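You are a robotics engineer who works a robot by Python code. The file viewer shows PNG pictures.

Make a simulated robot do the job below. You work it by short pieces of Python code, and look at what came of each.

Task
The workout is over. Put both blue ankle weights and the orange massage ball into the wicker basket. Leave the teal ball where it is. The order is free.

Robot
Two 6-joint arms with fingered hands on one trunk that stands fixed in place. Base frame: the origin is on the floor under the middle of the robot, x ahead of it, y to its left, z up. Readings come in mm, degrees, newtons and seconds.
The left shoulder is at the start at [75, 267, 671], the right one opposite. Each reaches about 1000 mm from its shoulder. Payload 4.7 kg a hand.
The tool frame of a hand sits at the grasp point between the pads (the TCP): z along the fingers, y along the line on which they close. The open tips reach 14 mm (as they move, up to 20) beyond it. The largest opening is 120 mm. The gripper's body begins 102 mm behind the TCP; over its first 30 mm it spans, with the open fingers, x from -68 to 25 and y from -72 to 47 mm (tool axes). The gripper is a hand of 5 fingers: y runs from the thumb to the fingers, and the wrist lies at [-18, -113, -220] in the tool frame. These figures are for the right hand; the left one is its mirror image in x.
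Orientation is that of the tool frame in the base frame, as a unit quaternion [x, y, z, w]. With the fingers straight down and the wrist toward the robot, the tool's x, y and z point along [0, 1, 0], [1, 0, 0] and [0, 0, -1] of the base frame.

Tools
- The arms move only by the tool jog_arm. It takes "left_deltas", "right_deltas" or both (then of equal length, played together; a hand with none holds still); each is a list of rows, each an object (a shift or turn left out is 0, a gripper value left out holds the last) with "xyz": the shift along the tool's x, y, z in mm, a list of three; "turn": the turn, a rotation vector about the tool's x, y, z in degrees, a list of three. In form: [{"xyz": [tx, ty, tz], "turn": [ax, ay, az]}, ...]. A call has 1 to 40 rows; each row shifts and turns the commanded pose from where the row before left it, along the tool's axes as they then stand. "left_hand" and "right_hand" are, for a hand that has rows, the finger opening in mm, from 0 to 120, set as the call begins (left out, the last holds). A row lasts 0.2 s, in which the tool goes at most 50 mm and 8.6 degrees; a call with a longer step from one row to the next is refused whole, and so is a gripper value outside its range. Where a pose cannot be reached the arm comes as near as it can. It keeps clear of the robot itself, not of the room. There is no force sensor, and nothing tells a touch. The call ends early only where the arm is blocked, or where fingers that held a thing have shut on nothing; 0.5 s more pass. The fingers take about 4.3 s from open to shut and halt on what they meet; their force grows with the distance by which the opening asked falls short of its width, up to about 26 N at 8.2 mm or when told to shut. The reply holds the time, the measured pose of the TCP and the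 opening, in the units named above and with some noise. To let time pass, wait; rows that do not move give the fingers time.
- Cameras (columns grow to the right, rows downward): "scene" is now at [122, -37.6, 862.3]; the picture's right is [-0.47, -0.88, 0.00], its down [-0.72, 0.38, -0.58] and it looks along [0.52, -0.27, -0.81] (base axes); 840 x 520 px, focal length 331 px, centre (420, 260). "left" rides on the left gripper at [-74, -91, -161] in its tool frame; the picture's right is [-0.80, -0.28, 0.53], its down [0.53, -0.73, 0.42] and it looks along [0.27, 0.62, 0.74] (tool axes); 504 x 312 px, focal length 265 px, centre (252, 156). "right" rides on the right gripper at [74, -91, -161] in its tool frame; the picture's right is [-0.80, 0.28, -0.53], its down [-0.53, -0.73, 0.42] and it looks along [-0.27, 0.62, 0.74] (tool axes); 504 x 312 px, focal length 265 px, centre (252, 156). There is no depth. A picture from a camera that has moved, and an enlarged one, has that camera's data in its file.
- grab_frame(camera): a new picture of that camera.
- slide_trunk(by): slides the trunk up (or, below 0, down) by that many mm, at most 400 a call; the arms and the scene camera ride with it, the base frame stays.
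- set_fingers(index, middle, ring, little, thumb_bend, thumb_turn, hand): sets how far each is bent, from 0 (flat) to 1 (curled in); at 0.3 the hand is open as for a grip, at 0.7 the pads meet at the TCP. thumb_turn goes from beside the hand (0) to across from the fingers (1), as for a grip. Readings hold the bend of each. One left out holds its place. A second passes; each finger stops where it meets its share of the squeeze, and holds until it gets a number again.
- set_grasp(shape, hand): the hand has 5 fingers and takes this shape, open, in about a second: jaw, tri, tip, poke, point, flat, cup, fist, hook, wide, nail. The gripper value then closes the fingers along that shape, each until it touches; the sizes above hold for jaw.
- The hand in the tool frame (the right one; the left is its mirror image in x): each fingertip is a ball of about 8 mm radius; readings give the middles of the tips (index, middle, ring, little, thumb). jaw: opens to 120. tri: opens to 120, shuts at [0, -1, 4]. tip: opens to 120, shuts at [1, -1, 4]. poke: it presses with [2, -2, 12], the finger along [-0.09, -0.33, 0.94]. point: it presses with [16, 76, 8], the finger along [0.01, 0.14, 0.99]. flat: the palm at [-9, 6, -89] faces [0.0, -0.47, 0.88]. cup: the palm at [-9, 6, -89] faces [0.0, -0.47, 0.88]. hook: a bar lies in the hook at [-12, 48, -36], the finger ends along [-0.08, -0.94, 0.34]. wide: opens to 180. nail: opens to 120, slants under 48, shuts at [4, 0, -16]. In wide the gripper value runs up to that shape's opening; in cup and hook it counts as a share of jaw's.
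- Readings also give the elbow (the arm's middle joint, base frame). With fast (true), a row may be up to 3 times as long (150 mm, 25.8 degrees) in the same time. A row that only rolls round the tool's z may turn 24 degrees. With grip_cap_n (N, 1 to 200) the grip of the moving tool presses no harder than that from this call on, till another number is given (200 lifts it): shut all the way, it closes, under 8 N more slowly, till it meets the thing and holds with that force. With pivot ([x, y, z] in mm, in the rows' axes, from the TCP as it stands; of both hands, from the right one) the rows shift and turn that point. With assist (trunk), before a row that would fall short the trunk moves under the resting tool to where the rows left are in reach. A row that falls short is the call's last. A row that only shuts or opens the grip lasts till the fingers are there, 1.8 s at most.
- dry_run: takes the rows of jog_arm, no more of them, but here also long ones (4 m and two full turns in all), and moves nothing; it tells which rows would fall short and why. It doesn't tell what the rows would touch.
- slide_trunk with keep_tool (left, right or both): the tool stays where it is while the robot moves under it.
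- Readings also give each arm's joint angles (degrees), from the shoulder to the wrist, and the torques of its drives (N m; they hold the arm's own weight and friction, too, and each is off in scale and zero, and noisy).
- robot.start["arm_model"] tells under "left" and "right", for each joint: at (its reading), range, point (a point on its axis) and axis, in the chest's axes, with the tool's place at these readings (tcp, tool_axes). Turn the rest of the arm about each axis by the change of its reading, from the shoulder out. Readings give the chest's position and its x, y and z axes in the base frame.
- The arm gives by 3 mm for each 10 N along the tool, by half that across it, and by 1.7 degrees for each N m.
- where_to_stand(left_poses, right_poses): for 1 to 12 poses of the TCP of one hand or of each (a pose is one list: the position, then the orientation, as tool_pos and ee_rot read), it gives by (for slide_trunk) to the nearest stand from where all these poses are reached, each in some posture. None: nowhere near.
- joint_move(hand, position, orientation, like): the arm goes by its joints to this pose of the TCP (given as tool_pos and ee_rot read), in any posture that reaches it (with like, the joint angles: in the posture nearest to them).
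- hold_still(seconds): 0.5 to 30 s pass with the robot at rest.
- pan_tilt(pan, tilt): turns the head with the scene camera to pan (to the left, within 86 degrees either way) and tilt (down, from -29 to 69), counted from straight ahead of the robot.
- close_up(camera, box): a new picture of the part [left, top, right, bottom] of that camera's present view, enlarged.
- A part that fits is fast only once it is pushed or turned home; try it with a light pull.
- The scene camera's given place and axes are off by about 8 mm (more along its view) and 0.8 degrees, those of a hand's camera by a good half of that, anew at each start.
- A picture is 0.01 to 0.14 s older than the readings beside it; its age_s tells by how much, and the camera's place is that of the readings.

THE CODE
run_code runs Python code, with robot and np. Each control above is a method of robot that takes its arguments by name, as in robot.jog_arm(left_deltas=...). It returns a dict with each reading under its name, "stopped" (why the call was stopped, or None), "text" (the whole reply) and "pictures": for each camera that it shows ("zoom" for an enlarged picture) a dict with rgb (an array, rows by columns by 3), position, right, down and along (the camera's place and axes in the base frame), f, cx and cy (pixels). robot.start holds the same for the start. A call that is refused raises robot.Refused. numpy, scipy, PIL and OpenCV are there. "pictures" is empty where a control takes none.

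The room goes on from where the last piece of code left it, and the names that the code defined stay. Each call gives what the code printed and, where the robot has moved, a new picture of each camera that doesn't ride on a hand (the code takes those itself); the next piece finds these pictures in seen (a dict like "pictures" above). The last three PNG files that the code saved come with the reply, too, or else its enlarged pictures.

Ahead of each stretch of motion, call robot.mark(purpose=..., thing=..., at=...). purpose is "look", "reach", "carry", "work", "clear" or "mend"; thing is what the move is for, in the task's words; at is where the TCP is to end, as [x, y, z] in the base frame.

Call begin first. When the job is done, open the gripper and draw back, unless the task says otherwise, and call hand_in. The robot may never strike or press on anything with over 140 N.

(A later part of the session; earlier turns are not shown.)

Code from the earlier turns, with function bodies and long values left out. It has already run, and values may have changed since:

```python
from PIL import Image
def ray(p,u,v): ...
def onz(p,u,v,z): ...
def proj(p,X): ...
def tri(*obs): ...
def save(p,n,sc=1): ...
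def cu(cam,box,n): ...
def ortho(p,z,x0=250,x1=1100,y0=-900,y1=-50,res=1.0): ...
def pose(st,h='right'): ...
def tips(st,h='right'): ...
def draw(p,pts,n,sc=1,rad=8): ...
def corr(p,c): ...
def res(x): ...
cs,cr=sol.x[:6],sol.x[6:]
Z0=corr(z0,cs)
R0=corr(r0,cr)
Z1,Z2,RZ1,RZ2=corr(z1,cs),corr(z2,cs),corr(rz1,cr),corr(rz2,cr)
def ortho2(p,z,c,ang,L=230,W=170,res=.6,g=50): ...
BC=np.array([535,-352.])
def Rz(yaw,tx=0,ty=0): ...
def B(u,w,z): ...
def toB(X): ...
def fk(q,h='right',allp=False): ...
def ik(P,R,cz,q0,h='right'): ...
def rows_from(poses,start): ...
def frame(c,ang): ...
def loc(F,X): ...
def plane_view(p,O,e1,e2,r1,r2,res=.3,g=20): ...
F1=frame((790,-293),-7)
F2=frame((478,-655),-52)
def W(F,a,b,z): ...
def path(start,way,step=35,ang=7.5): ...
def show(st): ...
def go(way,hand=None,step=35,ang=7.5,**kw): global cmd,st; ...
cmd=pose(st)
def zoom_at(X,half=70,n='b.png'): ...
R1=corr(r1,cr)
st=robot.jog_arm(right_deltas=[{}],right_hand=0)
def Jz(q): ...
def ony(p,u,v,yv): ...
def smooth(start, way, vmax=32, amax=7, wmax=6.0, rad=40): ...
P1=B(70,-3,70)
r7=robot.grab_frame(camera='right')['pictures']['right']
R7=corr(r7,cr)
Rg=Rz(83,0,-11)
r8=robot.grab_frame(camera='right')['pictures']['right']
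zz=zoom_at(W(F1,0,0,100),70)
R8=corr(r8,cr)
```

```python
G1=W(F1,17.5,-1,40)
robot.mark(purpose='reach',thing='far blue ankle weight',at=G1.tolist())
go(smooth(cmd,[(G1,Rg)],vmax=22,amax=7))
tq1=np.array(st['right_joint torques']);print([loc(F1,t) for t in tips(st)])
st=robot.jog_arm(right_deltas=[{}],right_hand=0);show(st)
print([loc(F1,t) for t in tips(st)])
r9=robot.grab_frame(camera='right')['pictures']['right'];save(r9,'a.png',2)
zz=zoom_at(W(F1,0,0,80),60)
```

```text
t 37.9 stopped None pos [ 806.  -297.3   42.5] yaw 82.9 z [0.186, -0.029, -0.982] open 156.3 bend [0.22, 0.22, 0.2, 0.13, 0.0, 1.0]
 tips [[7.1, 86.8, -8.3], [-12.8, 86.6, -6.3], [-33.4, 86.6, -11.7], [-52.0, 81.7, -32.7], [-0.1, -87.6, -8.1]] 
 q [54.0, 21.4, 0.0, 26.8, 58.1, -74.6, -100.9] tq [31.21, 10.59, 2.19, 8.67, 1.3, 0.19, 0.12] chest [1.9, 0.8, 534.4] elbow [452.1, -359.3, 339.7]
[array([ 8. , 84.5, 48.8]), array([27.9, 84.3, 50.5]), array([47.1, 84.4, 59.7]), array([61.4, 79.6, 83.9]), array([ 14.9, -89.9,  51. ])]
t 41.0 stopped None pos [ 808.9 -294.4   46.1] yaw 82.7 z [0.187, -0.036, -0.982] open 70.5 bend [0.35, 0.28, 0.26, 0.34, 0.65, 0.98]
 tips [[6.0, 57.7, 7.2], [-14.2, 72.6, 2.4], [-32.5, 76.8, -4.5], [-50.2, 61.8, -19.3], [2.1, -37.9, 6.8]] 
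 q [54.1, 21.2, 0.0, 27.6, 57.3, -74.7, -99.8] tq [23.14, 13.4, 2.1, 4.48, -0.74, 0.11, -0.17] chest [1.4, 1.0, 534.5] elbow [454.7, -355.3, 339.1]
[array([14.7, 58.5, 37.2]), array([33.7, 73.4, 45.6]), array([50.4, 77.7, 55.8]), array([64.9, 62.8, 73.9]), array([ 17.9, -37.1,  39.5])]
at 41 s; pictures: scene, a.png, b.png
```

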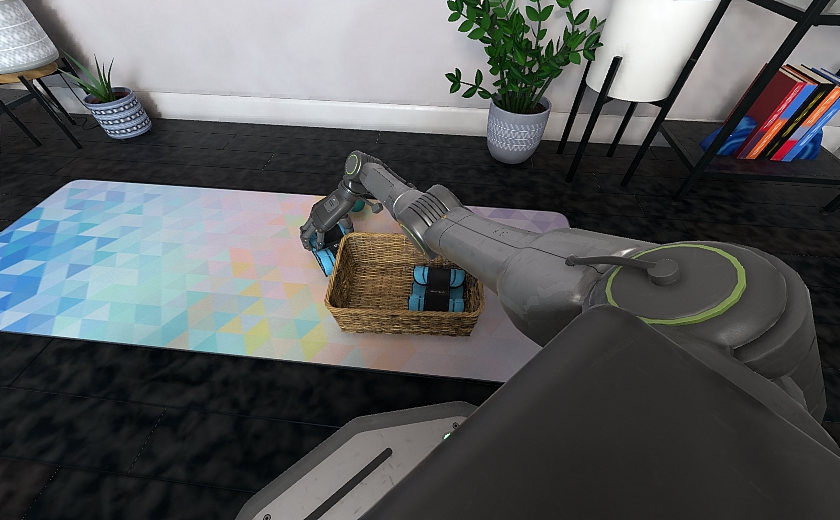

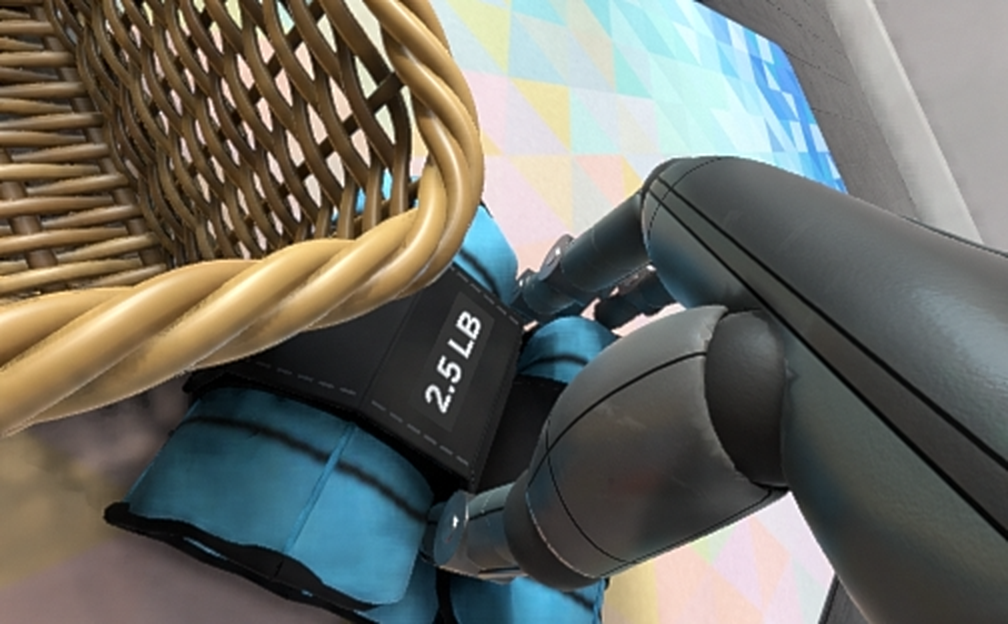

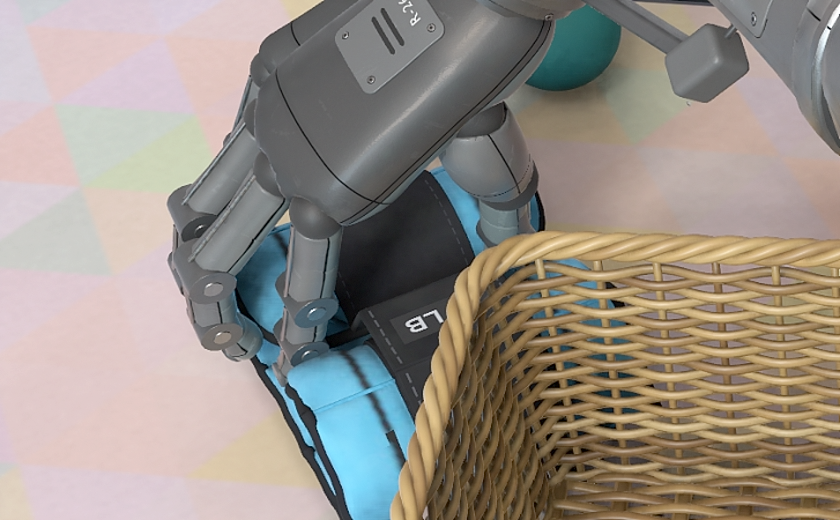

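```python
robot.mark(purpose='carry',thing='far blue ankle weight',at=B(-74,0,70).tolist())
go([(G1+[0,0,8],Rg,4),(G1+[0,0,16],Rg,1.2)])
print([loc(F1,t) for t in tips(st)])
r9=robot.grab_frame(camera='right')['pictures']['right'];save(r9,'a.png',2)
zz=zoom_at(W(F1,0,0,80),60)
```

```text
t 43.5 stopped None pos [ 805.3 -296.9   55. ] yaw 83.0 z [0.188, -0.025, -0.982] open 67.9 bend [0.55, 0.3, 0.26, 0.48, 0.55, 0.99]
 tips [[7.5, 32.2, 3.3], [-13.1, 69.2, 3.1], [-32.0, 77.6, -4.7], [-50.0, 44.5, -14.0], [2.9, -34.2, 3.7]] 
 q [52.9, 21.7, 0.0, 31.4, 57.6, -76.8, -98.0] tq [31.11, 13.29, 2.51, 9.39, 1.22, 0.74, 0.07] chest [1.9, 0.7, 534.4] elbow [448.2, -365.2, 331.6]
[array([ 8.9, 30.2, 50.3]), array([29.2, 67.2, 54.3]), array([46.2, 75.6, 65.5]), array([62.1, 42.5, 78.1]), array([ 13.5, -36.2,  50.9])]
at 44 s; pictures: scene, a.png, b.png
```

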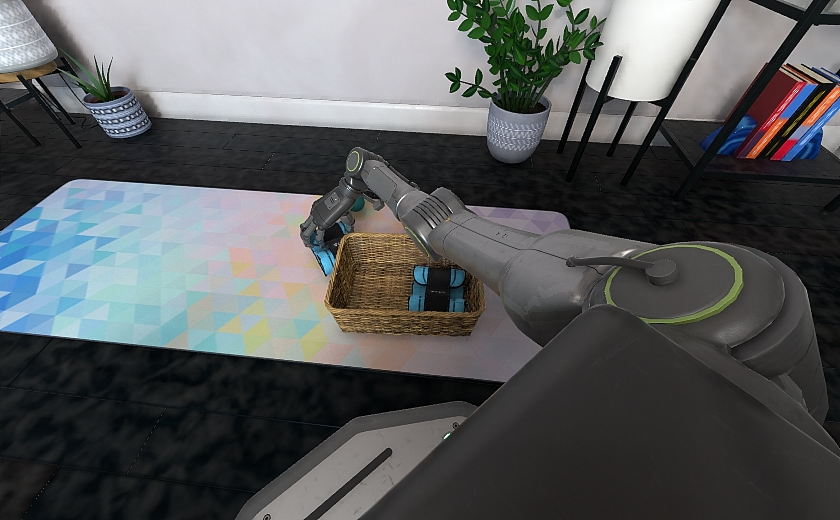

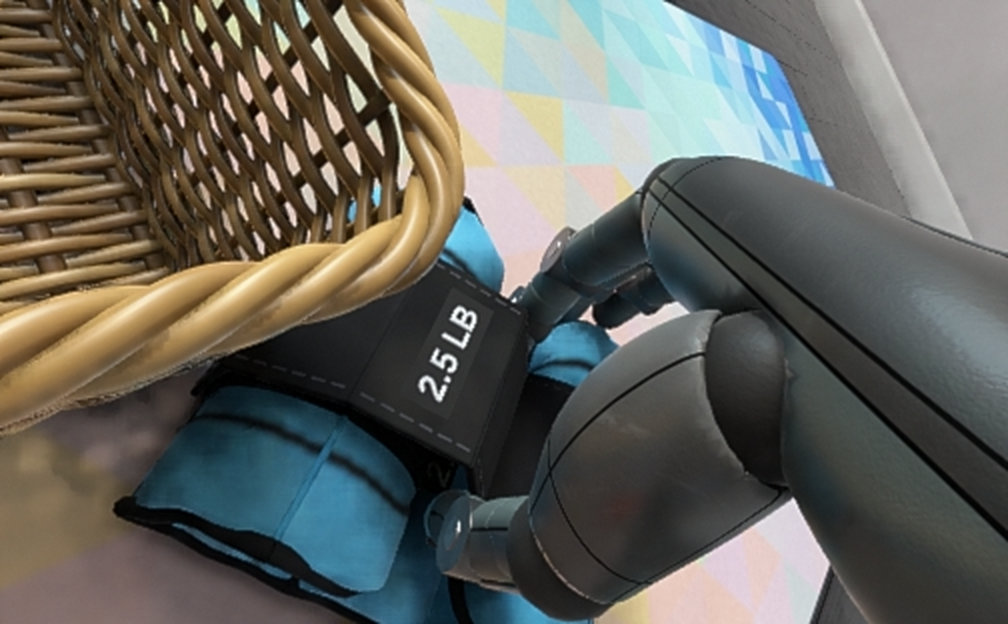

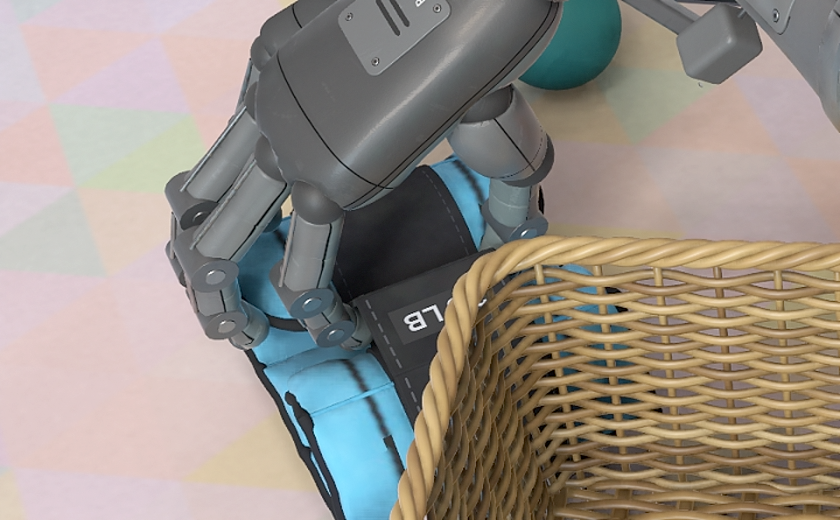

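```python
go([(W(F1,22,-1,70),Rg,3.5),(W(F1,27,-1,88),Rg,6)])
print([loc(F1,t) for t in tips(st)])
r9=robot.grab_frame(camera='right')['pictures']['right'];save(r9,'a.png',2)
zz=zoom_at(W(F1,0,0,100),60)
```

```text
t 46.1 stopped None pos [ 815.1 -297.9   87.6] yaw 83.0 z [0.187, -0.033, -0.982] open 54.5 bend [0.55, 0.45, 0.29, 0.52, 0.56, 1.0]
 tips [[5.8, 32.3, 4.1], [-11.1, 46.9, 3.4], [-31.6, 72.7, -2.9], [-49.8, 37.9, -14.4], [1.7, -27.2, 2.4]] 
 q [54.3, 22.5, 0.0, 34.2, 56.9, -79.7, -94.9] tq [34.58, 11.09, 2.2, 10.02, 2.32, 0.68, 0.1] chest [2.2, 0.6, 534.3] elbow [453.7, -369.4, 343.5]
[array([20.6, 30.4, 82.1]), array([37. , 45.1, 85.9]), array([55.9, 71. , 95.7]), array([ 71.6,  36.4, 110.8]), array([ 24.3, -29. ,  85.2])]
at 46 s; pictures: scene, a.png, b.png
```

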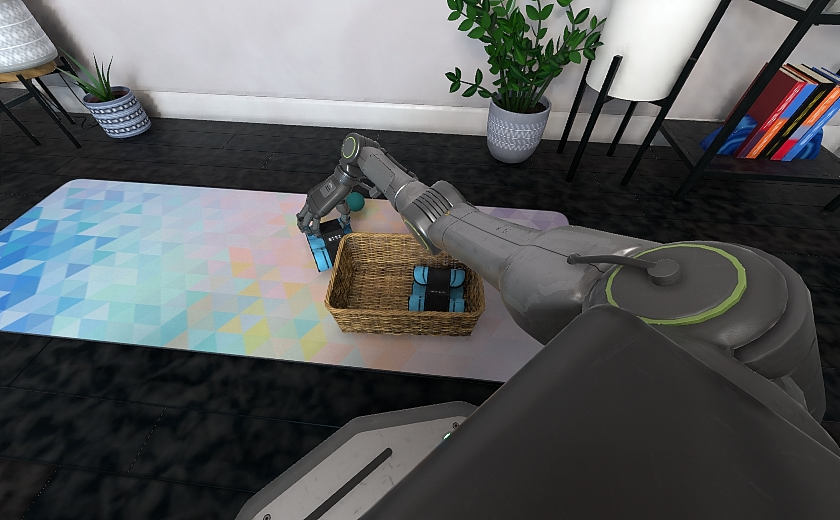

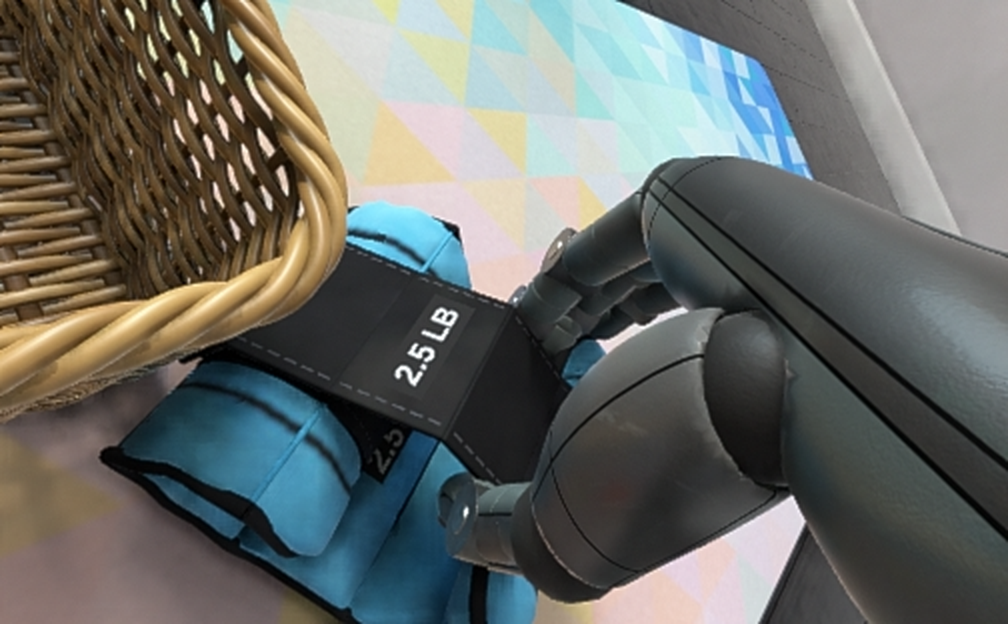

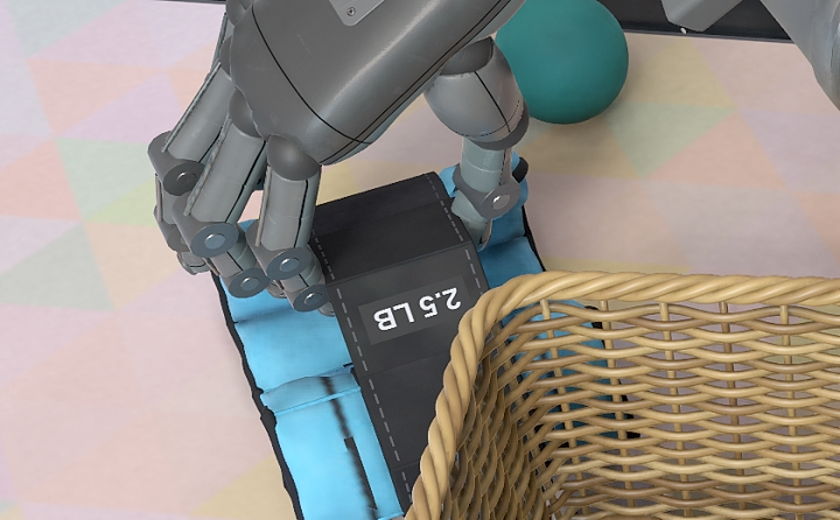

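```python
go([(W(F1,33,-1,115),Rg,9),(W(F1,34,-1,150),Rg,12)])
r9=robot.grab_frame(camera='right')['pictures']['right'];save(r9,'a.png',2)
zz=zoom_at(W(F1,20,0,130),60)
```

```text
t 48.0 stopped None pos [ 824.2 -299.7  152.2] yaw 82.9 z [0.186, -0.029, -0.982] open 54.2 bend [0.54, 0.46, 0.29, 0.52, 0.54, 0.99]
 tips [[6.9, 33.7, 3.8], [-12.1, 46.1, 3.9], [-32.6, 71.4, -2.1], [-49.8, 37.9, -14.4], [4.4, -27.7, 3.1]] 
 q [56.1, 24.4, 0.0, 40.6, 57.3, -85.4, -88.7] tq [39.28, 14.21, 2.81, 11.79, 2.74, 0.71, 0.14] chest [2.4, 1.4, 533.9] elbow [456.2, -375.2, 358.2]
at 48 s; pictures: scene, a.png, b.png
```

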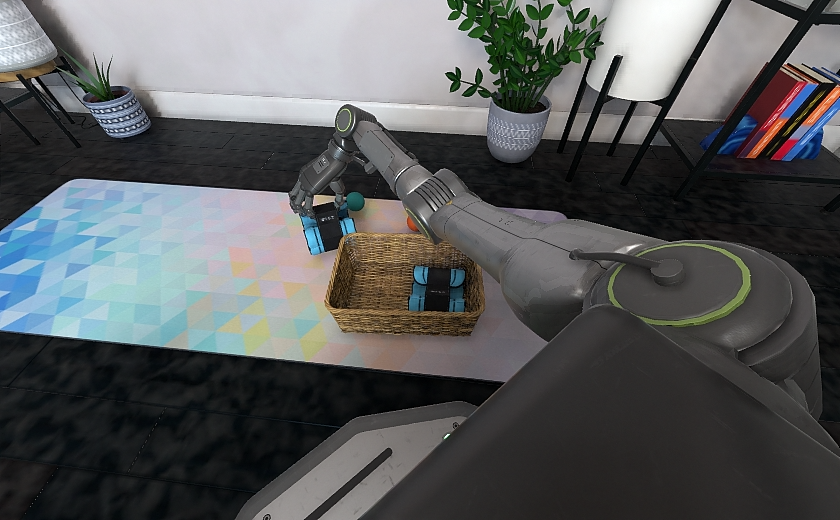

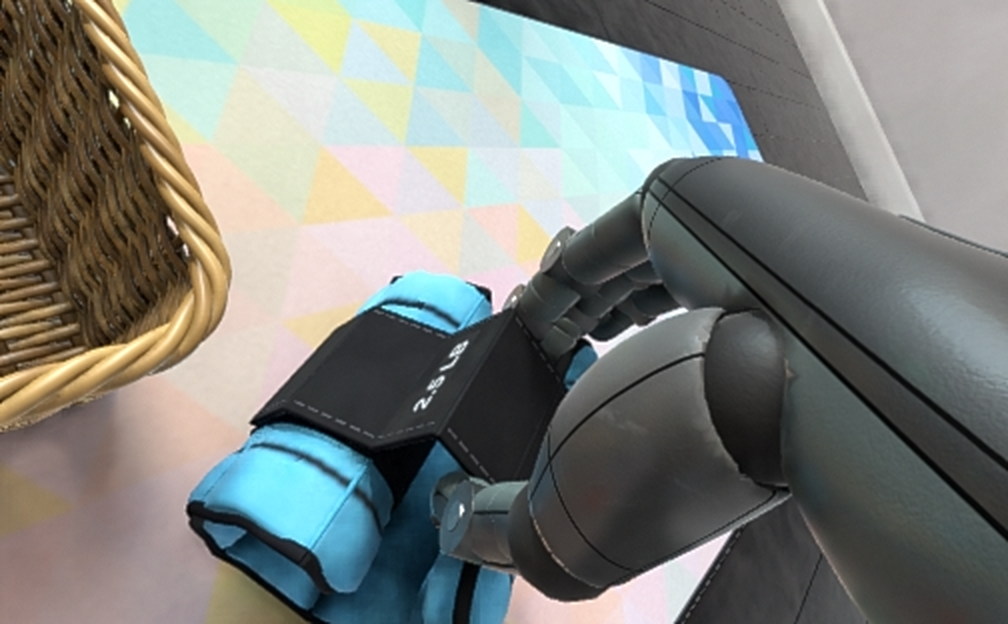

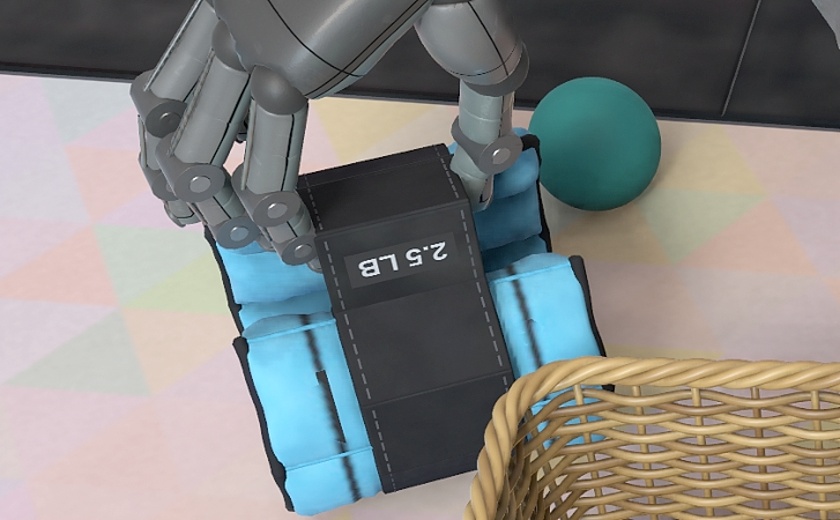

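```python
R9=corr(r9,cr);P,R=pose(st);Rl=Rz(83)
for k,a,b in [('strap nl',(386,491),(360,311)),('lab r',(469,199),(441,437)),('lab l',(320,236),(509,306)),('pip top nl',(238,341),(484,290)),('pip top nr',(576,260),(325,590)),('pip mid nr',(603,356),(196,510)),('crease r',(490,289),(377,448))]:
    X,e=tri((zz,*a),(R9,b[0]/2,b[1]/2));print(k,Rl.inv().apply(X-P),e)
Image.fromarray(np.hstack([ortho2(R9,130,BC,-130.8),ortho2(corr(seen['scene'],cs),130,BC,-130.8)])).save('c.png')
print(robot.dry_run(right_deltas=rows_from([(W(F1,30,0,325),Rg),(B(-72,0,325),Rz(49,0,-11)),(B(-72,0,75),Rz(49,0,-11))],cmd))['text'])
for z_ in (325,200,80): print(ik(B(-72,10,z_),Rz(49,0,-11),535,st['right_joint angles']))
```

```text
strap nl [49.5 53.1 87.9] [8.2, 8.2]
lab r [ 26.2 -19.2  -9.5] [0.4, 0.4]
lab l [ 21.6  38.2 -13. ] [0.6, 0.6]
pip top nl [10.3 77.7 31.6] [1.1, 1.1]
pip top nr [ 12.2 -60.9  51.4] [0.6, 0.6]
pip mid nr [ 60.4 -52.1  63.1] [3.1, 3.1]
crease r [ 26.7 -17.4  34.4] [1.7, 1.7]
every row is in reach
right fingertips at the last pose, as now bent (base frame): [[599.0, -269.0, 71.0], [621.0, -272.0, 74.0], [652.0, -265.0, 84.0], [642.0, -300.0, 99.0], [561.0, -317.0, 72.0]]
(array([  34.7,   39. ,    0. ,  122.6,   59.6, -104.7,   -9.4]), np.float64(3.8865992427560873e-13), array([ 335.6, -509.1,  293.5]))
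(array([ 21.9,  30.1,   0. , 118.9,  47.4, -96.2, -23.2]), np.float64(2.240313151364049e-13), array([ 264.7, -468.9,  208.7]))
(array([ 13.2,  22.3,   0. , 109.4,  39.6, -84.4, -37. ]), np.float64(3.318408182911346e-12), array([ 204.9, -424. ,  159.4]))
at 48 s; pictures: scene, c.png
```

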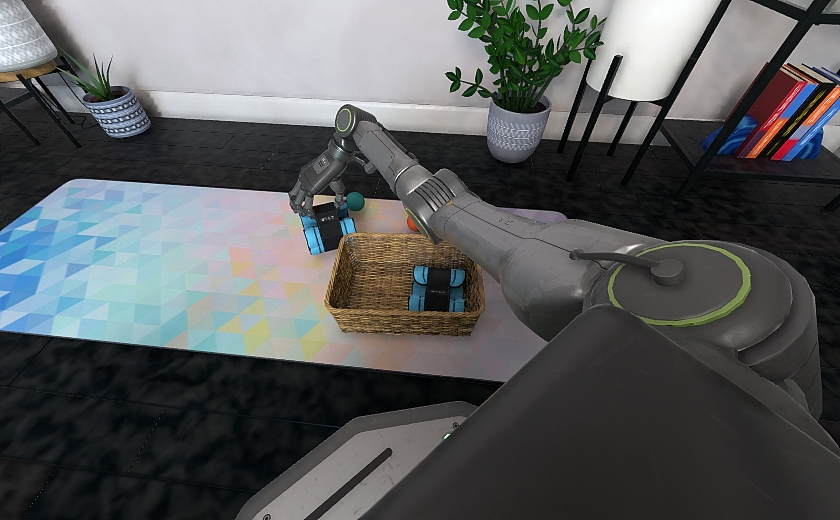

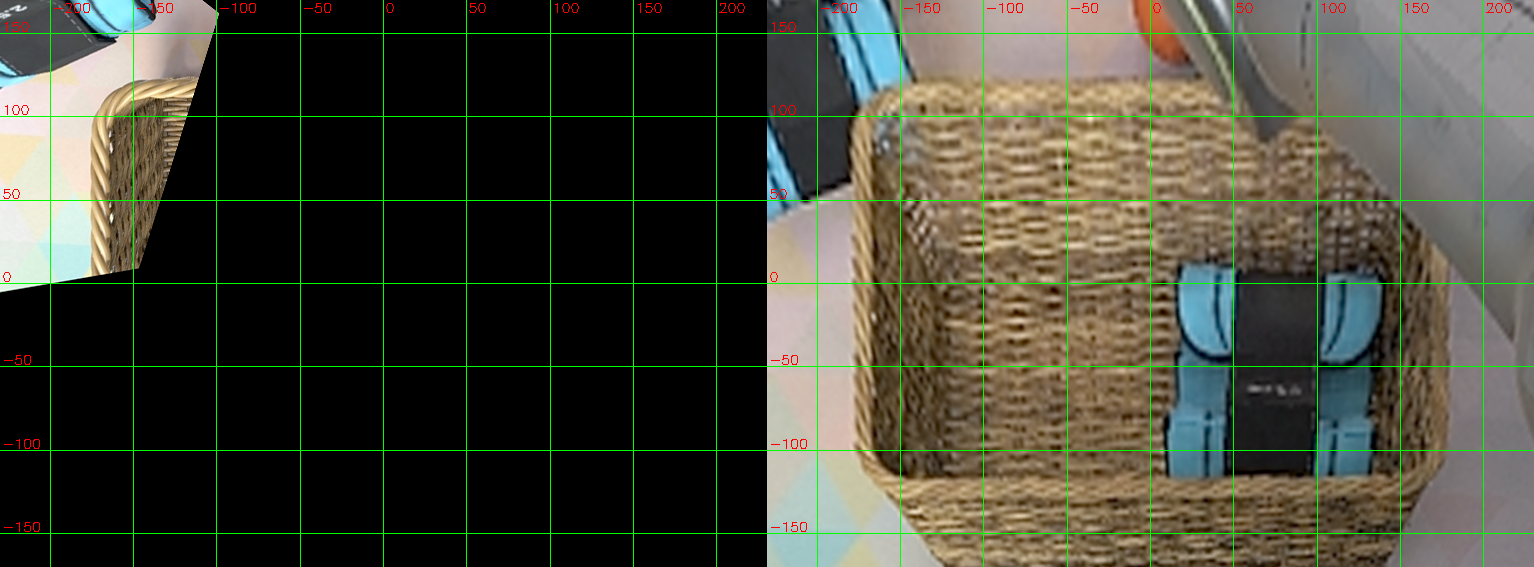

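```python
rim=np.array([B(u,w,130) for u in np.linspace(-172,172,40) for w in (-119,119)]+[B(u,w,130) for w in np.linspace(-119,119,30) for u in (-172,172)])
def clear(P,R):
    q,e,_=ik(P,R,535,[20,30,0,100,45,-80,-40]);pts=np.array(fk(q,'right',True)[2])+[1.8,-1.1,535];o=[]
    for i in (2,3,4):
        seg=np.linspace(pts[i],pts[i+1],20);o.append(np.linalg.norm(seg[:,None]-rim[None],axis=2).min())
    cam=np.array(P)+R.apply([74,-91,-161]);o.append(np.linalg.norm(cam-rim,axis=1).min())
    return np.array(o),pts[3],pts[4],pts[5]
print('W2',*clear(B(70,-3,69),Rz(47)))
for ty in (-11,-5,0): print(ty,*clear(B(-65,5,75),Rz(53,0,ty)))
Rp=Rz(53,0,-7)
w=smooth(cmd,[(W(F1,32,-1,335),Rg),(B(-65,5,335),Rp),(B(-65,5,290),Rp)],vmax=24,amax=5,rad=35);print(len(w))
go(w,ang=8.5)
r9=robot.grab_frame(camera='right')['pictures']['right'];save(r9,'a.png',2)
zz=zoom_at(B(-50,0,180),115)
```

```text
W2 [287.4 212.3 154.5 101. ] [ 107.3 -557.3  222.6] [ 216.3 -552.3  228.8] [ 422.7 -498.2  289.2]
-11 [140.1  65.7  65.7  92.9] [ 198.6 -431.7  160.6] [ 304.4 -423.4  186.3] [ 493.4 -381.9  294.5]
-5 [132.   71.2  71.2 107.7] [ 212.8 -442.4  170.4] [ 319.4 -435.9  193.4] [ 511.9 -395.8  295.9]
0 [126.9  75.2  75.2 120. ] [ 224.  -449.4  178.2] [ 331.3 -444.9  198.3] [ 527.2 -407.4  295.2]
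24
t 53.6 stopped None pos [ 581.  -305.1  290.9] yaw 53.1 z [0.092, -0.073, -0.993] open 53.7 bend [0.54, 0.45, 0.29, 0.52, 0.54, 1.0]
 tips [[8.1, 32.9, 3.8], [-12.5, 46.3, 3.5], [-32.6, 71.4, -2.1], [-49.8, 37.9, -14.4], [1.5, -28.1, 3.1]] 
 q [31.2, 40.0, 0.0, 120.0, 64.4, -101.0, -13.5] tq [25.22, 13.42, 2.41, 6.46, 0.1, 2.74, 0.15] chest [2.6, 0.3, 533.9] elbow [313.5, -516.9, 279.8]
at 54 s; pictures: scene, a.png, b.png
```

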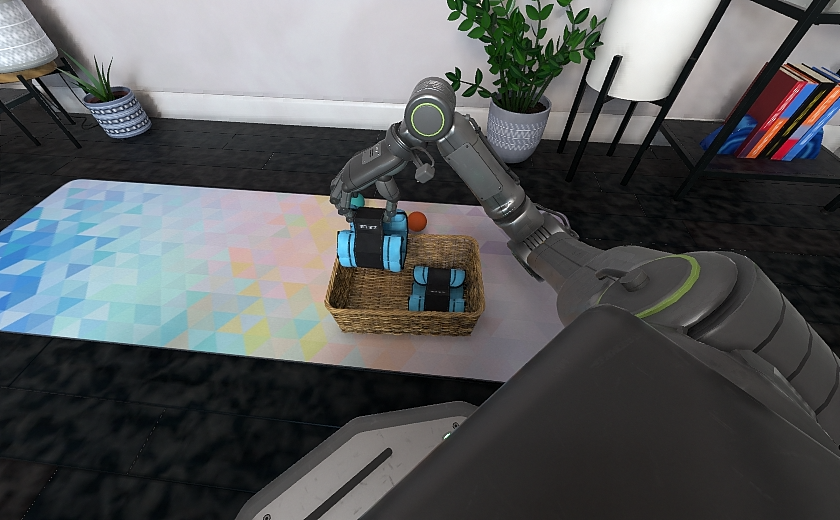

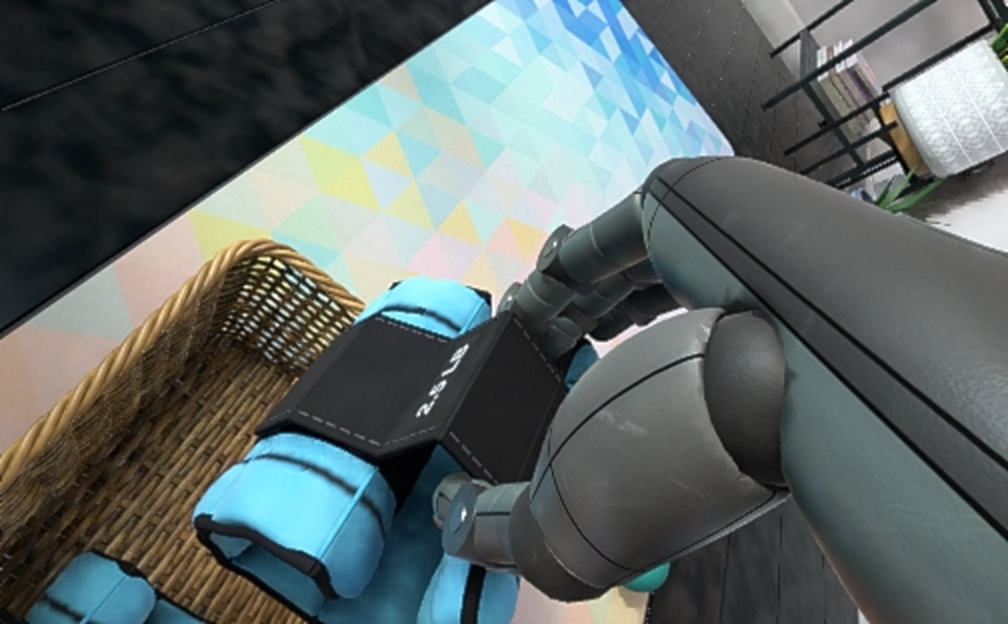

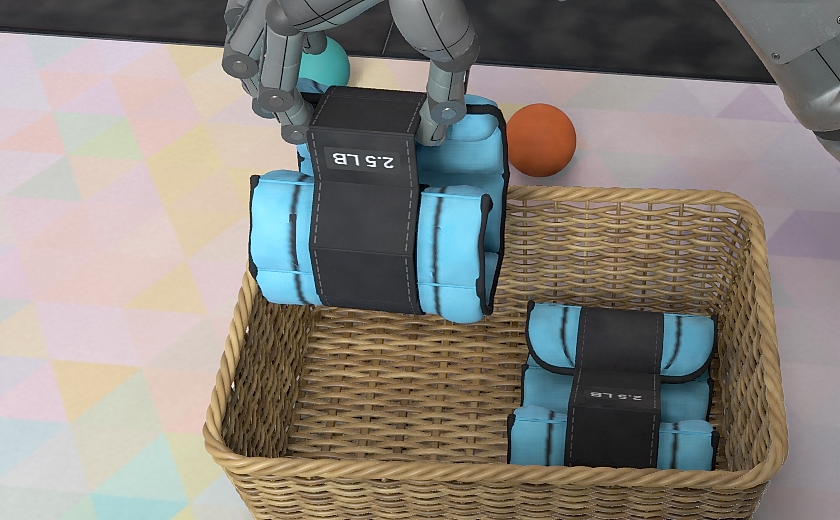

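```python
R9=corr(r9,cr);P,R=pose(st);print(toB(P))
for k,a,b in [('lab r',(416,133),(442,444)),('lab l',(309,126),(510,311)),('pip top nl',(254,178),(484,292)),('pip top nr',(487,197),(326,592)),('pip mid nr',(481,287),(203,522)),('crease r',(420,185),(380,458)),('crease2 r',(415,254),(286,421)),('W2 pip top nl',(511,417),(128,568))]:
    X,e=tri((zz,*a),(R9,b[0]/2,b[1]/2));print(k,toB(X),e)
q=st['right_joint angles'];pts=np.array(fk(q,'right',True)[2])+[1.8,-1.1,535]
za=corr(robot.close_up(camera='scene',box=[400,80,720,330])['pictures']['zoom'],cs)
draw(za,[pts[3],pts[4],(pts[4]*2+pts[5])/3,pts[5]],'a.png',1,50)
```

```text
[-65.6   4.2 290.9]
lab r [-42.2 -16.1 301.3] [0.4, 0.4]
lab l [-100.9  -15.1  303.6] [0.2, 0.2]
pip top nl [-139.8  -11.7  259.8] [0.1, 0.1]
pip top nr [ -3.8  -5.9 243.5] [2.7, 2.7]
pip mid nr [ -7.  -49.6 213.7] [1.1, 1.1]
crease r [-42.2 -19.3 264.9] [0.7, 0.7]
crease2 r [-43.4 -50.2 240.8] [0.8, 0.8]
W2 pip top nl [  7.6 -49.8  84.1] [1.0, 1.0]
[386.9 345. ] [313.9 257. ] [268.1 198.1] [157.   55.2]
at 54 s; pictures: a.png
```

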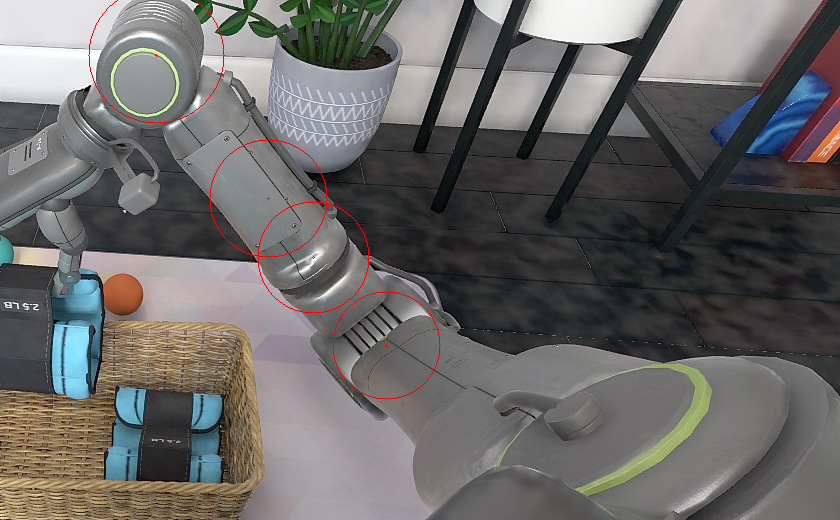

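```python
Rp=Rz(52.5,0,-3);D1=B(-65,8,78)
robot.mark(purpose='carry',thing='far blue ankle weight',at=D1.tolist())
go(smooth(cmd,[(D1,Rp)],vmax=24,amax=5))
r9=robot.grab_frame(camera='right')['pictures']['right'];save(r9,'a.png',2)
zz=zoom_at(B(0,0,110),115)
```

```text
t 56.8 stopped None pos [ 581.7 -309.4   83.8] yaw 52.4 z [0.043, -0.036, -0.998] open 51.8 bend [0.57, 0.5, 0.29, 0.52, 0.54, 1.0]
 tips [[8.5, 29.5, 3.1], [-14.5, 41.3, 1.9], [-32.5, 71.6, -2.9], [-49.8, 37.9, -14.4], [2.7, -27.3, 3.6]] 
 q [15.4, 26.7, 0.0, 105.2, 50.8, -86.6, -36.5] tq [18.82, 8.81, 2.0, 8.25, 1.11, 2.27, 0.01] chest [2.2, -0.3, 534.7] elbow [217.8, -452.5, 176.9]
at 57 s; pictures: scene, a.png, b.png
```

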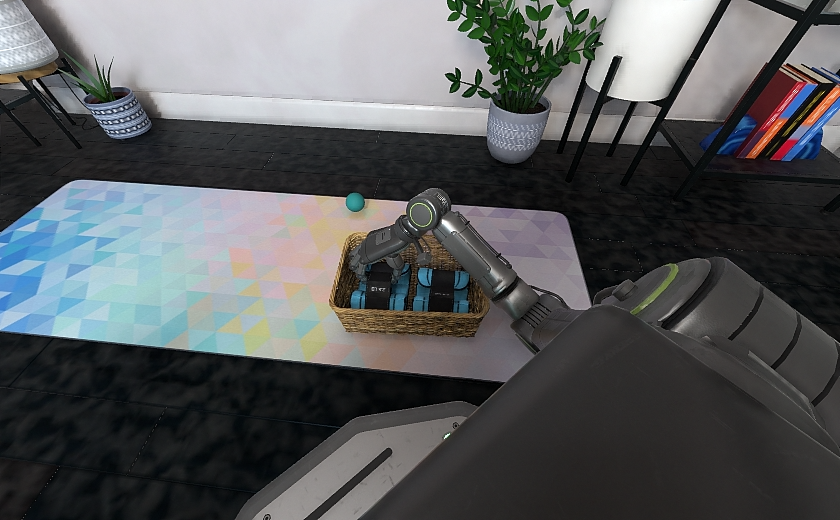

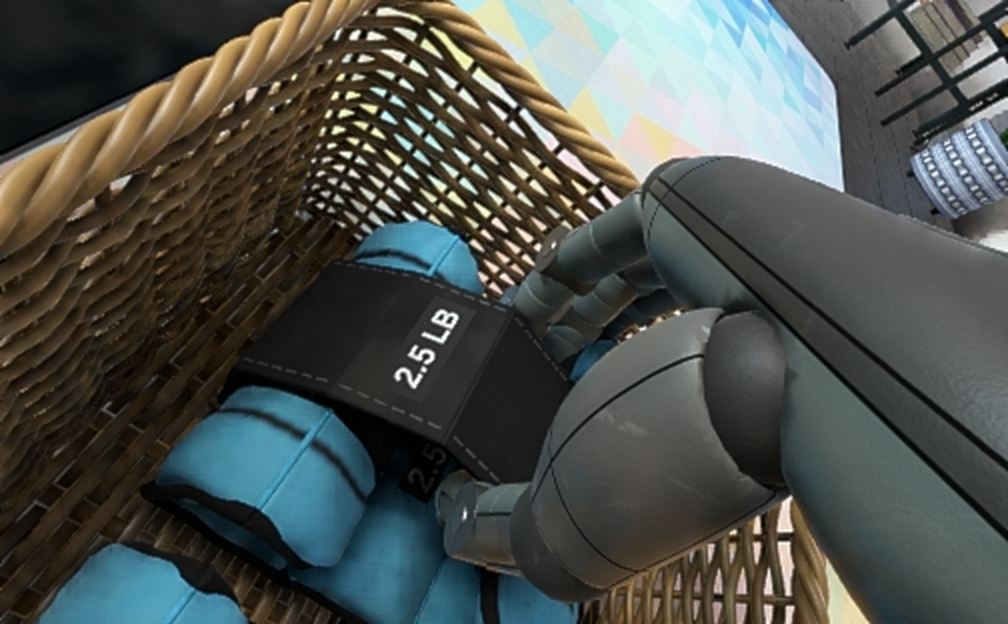

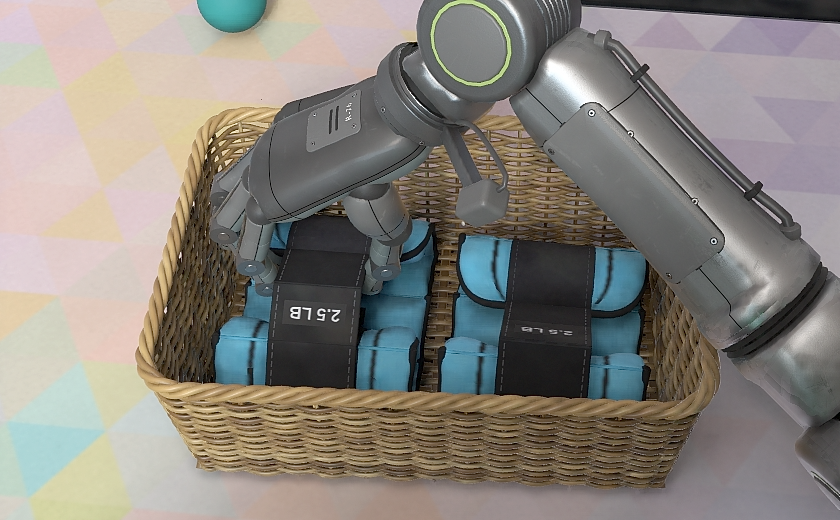

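```python
robot.mark(purpose='clear',thing='far blue ankle weight',at=B(-55,15,200).tolist())
P1=B(-63,8,84)
go([(P1,Rp,4)]+[(P1,Rp)]*8,hand=106)
go(smooth(cmd,[(B(-55,15,200),Rz(48))],vmax=30,amax=7))
r10=robot.grab_frame(camera='right')['pictures']['right'];save(r10,'a.png',2)
zz=zoom_at(B(0,0,110),115)
Image.fromarray(np.hstack([ortho2(zz,130,BC,-130.8),ortho2(zz,60,BC,-130.8)])).save('c.png')
```

```text
t 60.2 stopped None pos [ 579.7 -312.7   83.1] yaw 51.9 z [0.036, -0.036, -0.999] open 121.3 bend [0.35, 0.3, 0.1, 0.35, 0.34, 0.98]
 tips [[6.9, 61.3, 5.7], [-14.1, 67.3, 4.2], [-31.9, 100.7, -26.6], [-50.5, 62.6, -20.3], [-0.3, -62.9, 2.8]] 
 q [15.2, 27.3, 0.0, 105.4, 51.1, -86.6, -35.7] tq [23.78, 5.36, 1.98, 10.9, 2.53, 4.11, -0.1] chest [2.4, -0.4, 534.7] elbow [216.5, -454.1, 177.5]
t 62.5 stopped None pos [ 583.  -322.4  201.2] yaw 48.2 z [-0.002, 0.001, -1.0] open 105.6 bend [0.35, 0.35, 0.17, 0.35, 0.35, 0.98]
 tips [[6.9, 61.3, 5.7], [-13.3, 61.4, 4.8], [-33.5, 90.3, -15.3], [-50.5, 62.6, -20.3], [0.3, -61.4, 3.6]] 
 q [23.1, 36.6, 0.0, 112.4, 60.9, -93.9, -18.1] tq [18.5, 13.24, 1.89, 6.13, 0.55, 1.39, 0.1] chest [2.3, -0.4, 534.7] elbow [265.2, -508.4, 236.8]
at 63 s; pictures: scene, a.png, b.png, c.png
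```

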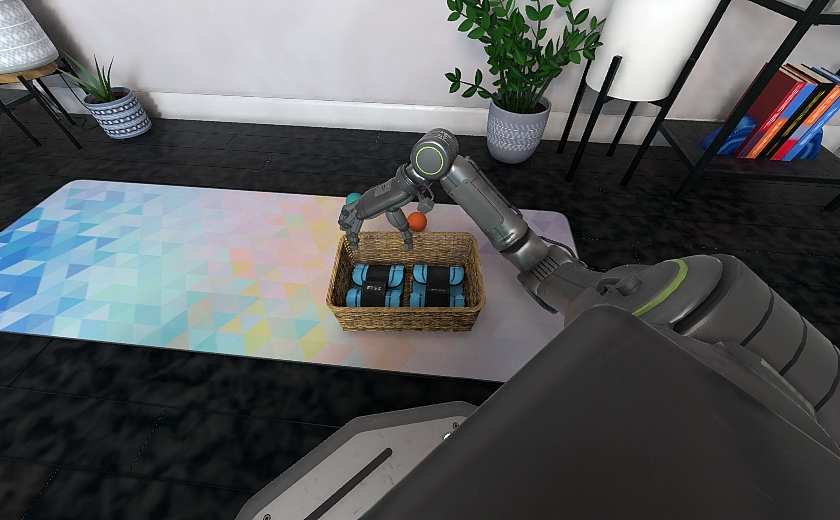

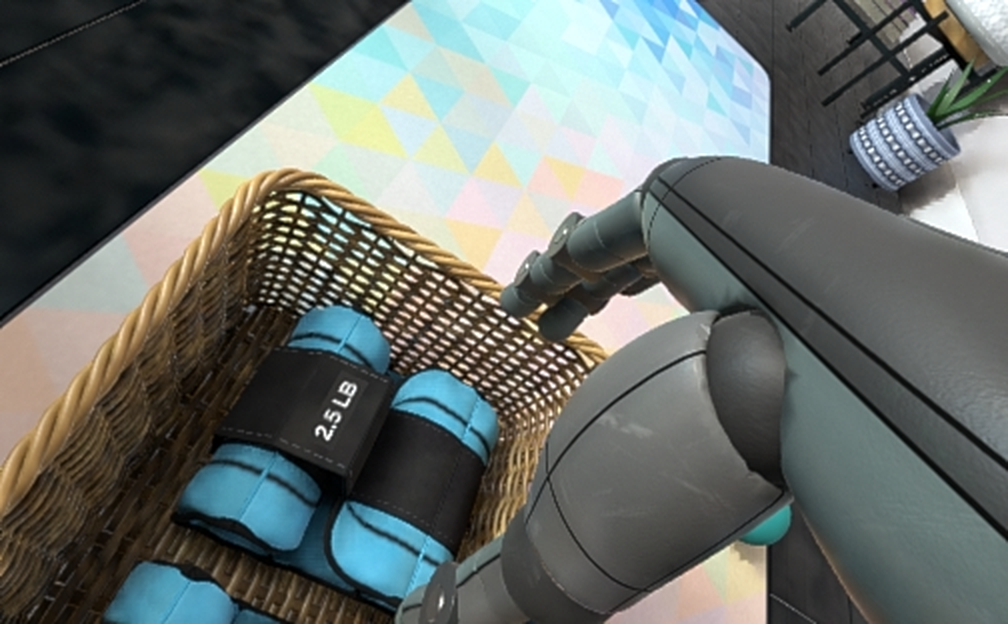

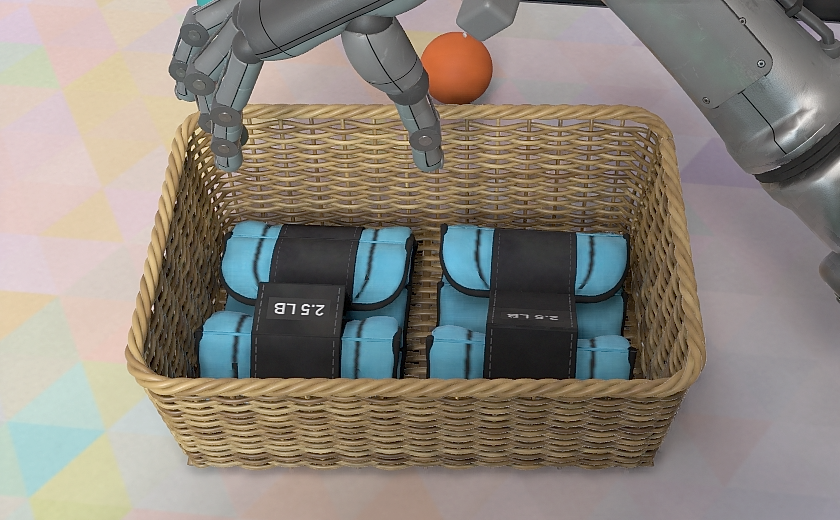

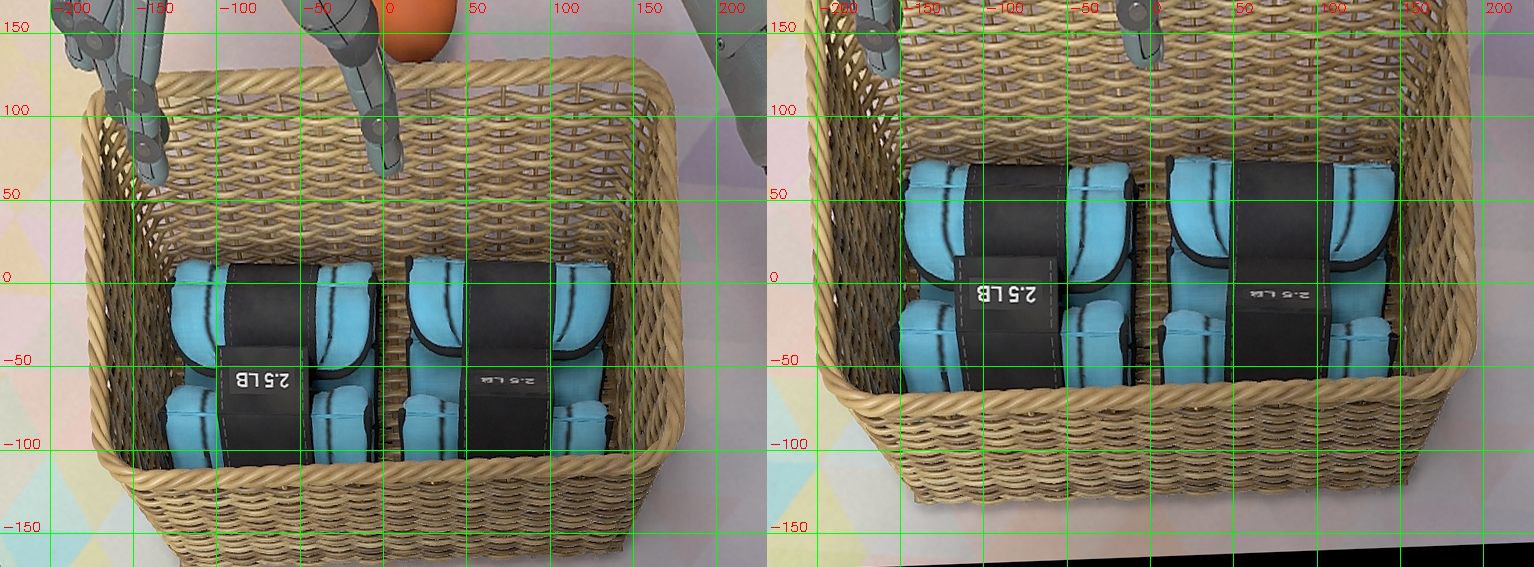

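```python
zbask=zz;R10=corr(r10,cr)
Xb,e=tri((Z0,396,158.5),(R0,403.5/2,241/2),(zz,457,67));print(Xb,e)
Rb=Rz(30)
GB=np.array([Xb[0],Xb[1],33])
print(robot.dry_run(right_deltas=rows_from([(GB+[0,0,170],Rb),(GB,Rb)],cmd))['text'][:100],clear(GB,Rb))
robot.mark(purpose='reach',thing='orange massage ball',at=GB.tolist())
st=robot.set_grasp(shape='tri',hand='right');show(st)
go(smooth(cmd,[(GB+[0,0,167],Rb),(GB+[0,0,75],Rb)],vmax=36,amax=8,rad=45),hand=100,ang=8.5)
r11=robot.grab_frame(camera='right')['pictures']['right'];save(r11,'a.png',2)
zz=zoom_at(GB+[0,0,50],70)
```

```text
[ 735.7 -541.4   38.4] [0.2, 0.5, 0.4]
every row is in reach
right fingertips at the last pose, as now bent (base frame): [[785.0, -505.0,  (array([178.5, 139.9, 129.8,  85.6]), array([ 339.9, -504.9,  293.7]), array([ 433.8, -551.2,  262.5]), array([ 646.4, -613.5,  253.2]))
t 63.4 stopped None pos [ 582.9 -322.6  201.2] yaw 48.1 z [-0.003, -0.001, -1.0] open 113.5 bend [0.31, 0.3, 0.93, 0.93, 0.33, 0.97]
 tips [[10.4, 68.8, 4.0], [-11.3, 67.9, 5.0], [-29.3, -7.6, -62.1], [-43.3, -11.8, -66.7], [0.3, -69.0, 3.2]] 
 q [23.1, 36.7, 0.0, 112.4, 60.9, -93.8, -18.1] tq [18.9, 13.1, 2.09, 5.98, 0.4, 1.23, 0.02] chest [2.4, -0.4, 534.7] elbow [265.2, -508.4, 236.8]
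t 67.0 stopped None pos [ 734.7 -543.3  111.1] yaw 30.1 z [-0.001, -0.002, -1.0] open 100.1 bend [0.37, 0.37, 0.95, 0.96, 0.37, 0.98]
 tips [[9.8, 57.5, 4.4], [-9.5, 57.7, 5.4], [-29.3, -10.1, -66.3], [-43.4, -9.2, -73.0], [0.3, -59.1, 4.5]] 
 q [34.7, 42.9, 0.0, 58.0, 62.8, -70.8, -43.7] tq [23.76, 18.67, 2.4, 8.08, 0.76, 0.99, 0.13] chest [2.6, -0.7, 534.7] elbow [328.5, -531.6, 307.8]
at 67 s; pictures: scene, a.png, b.png
```

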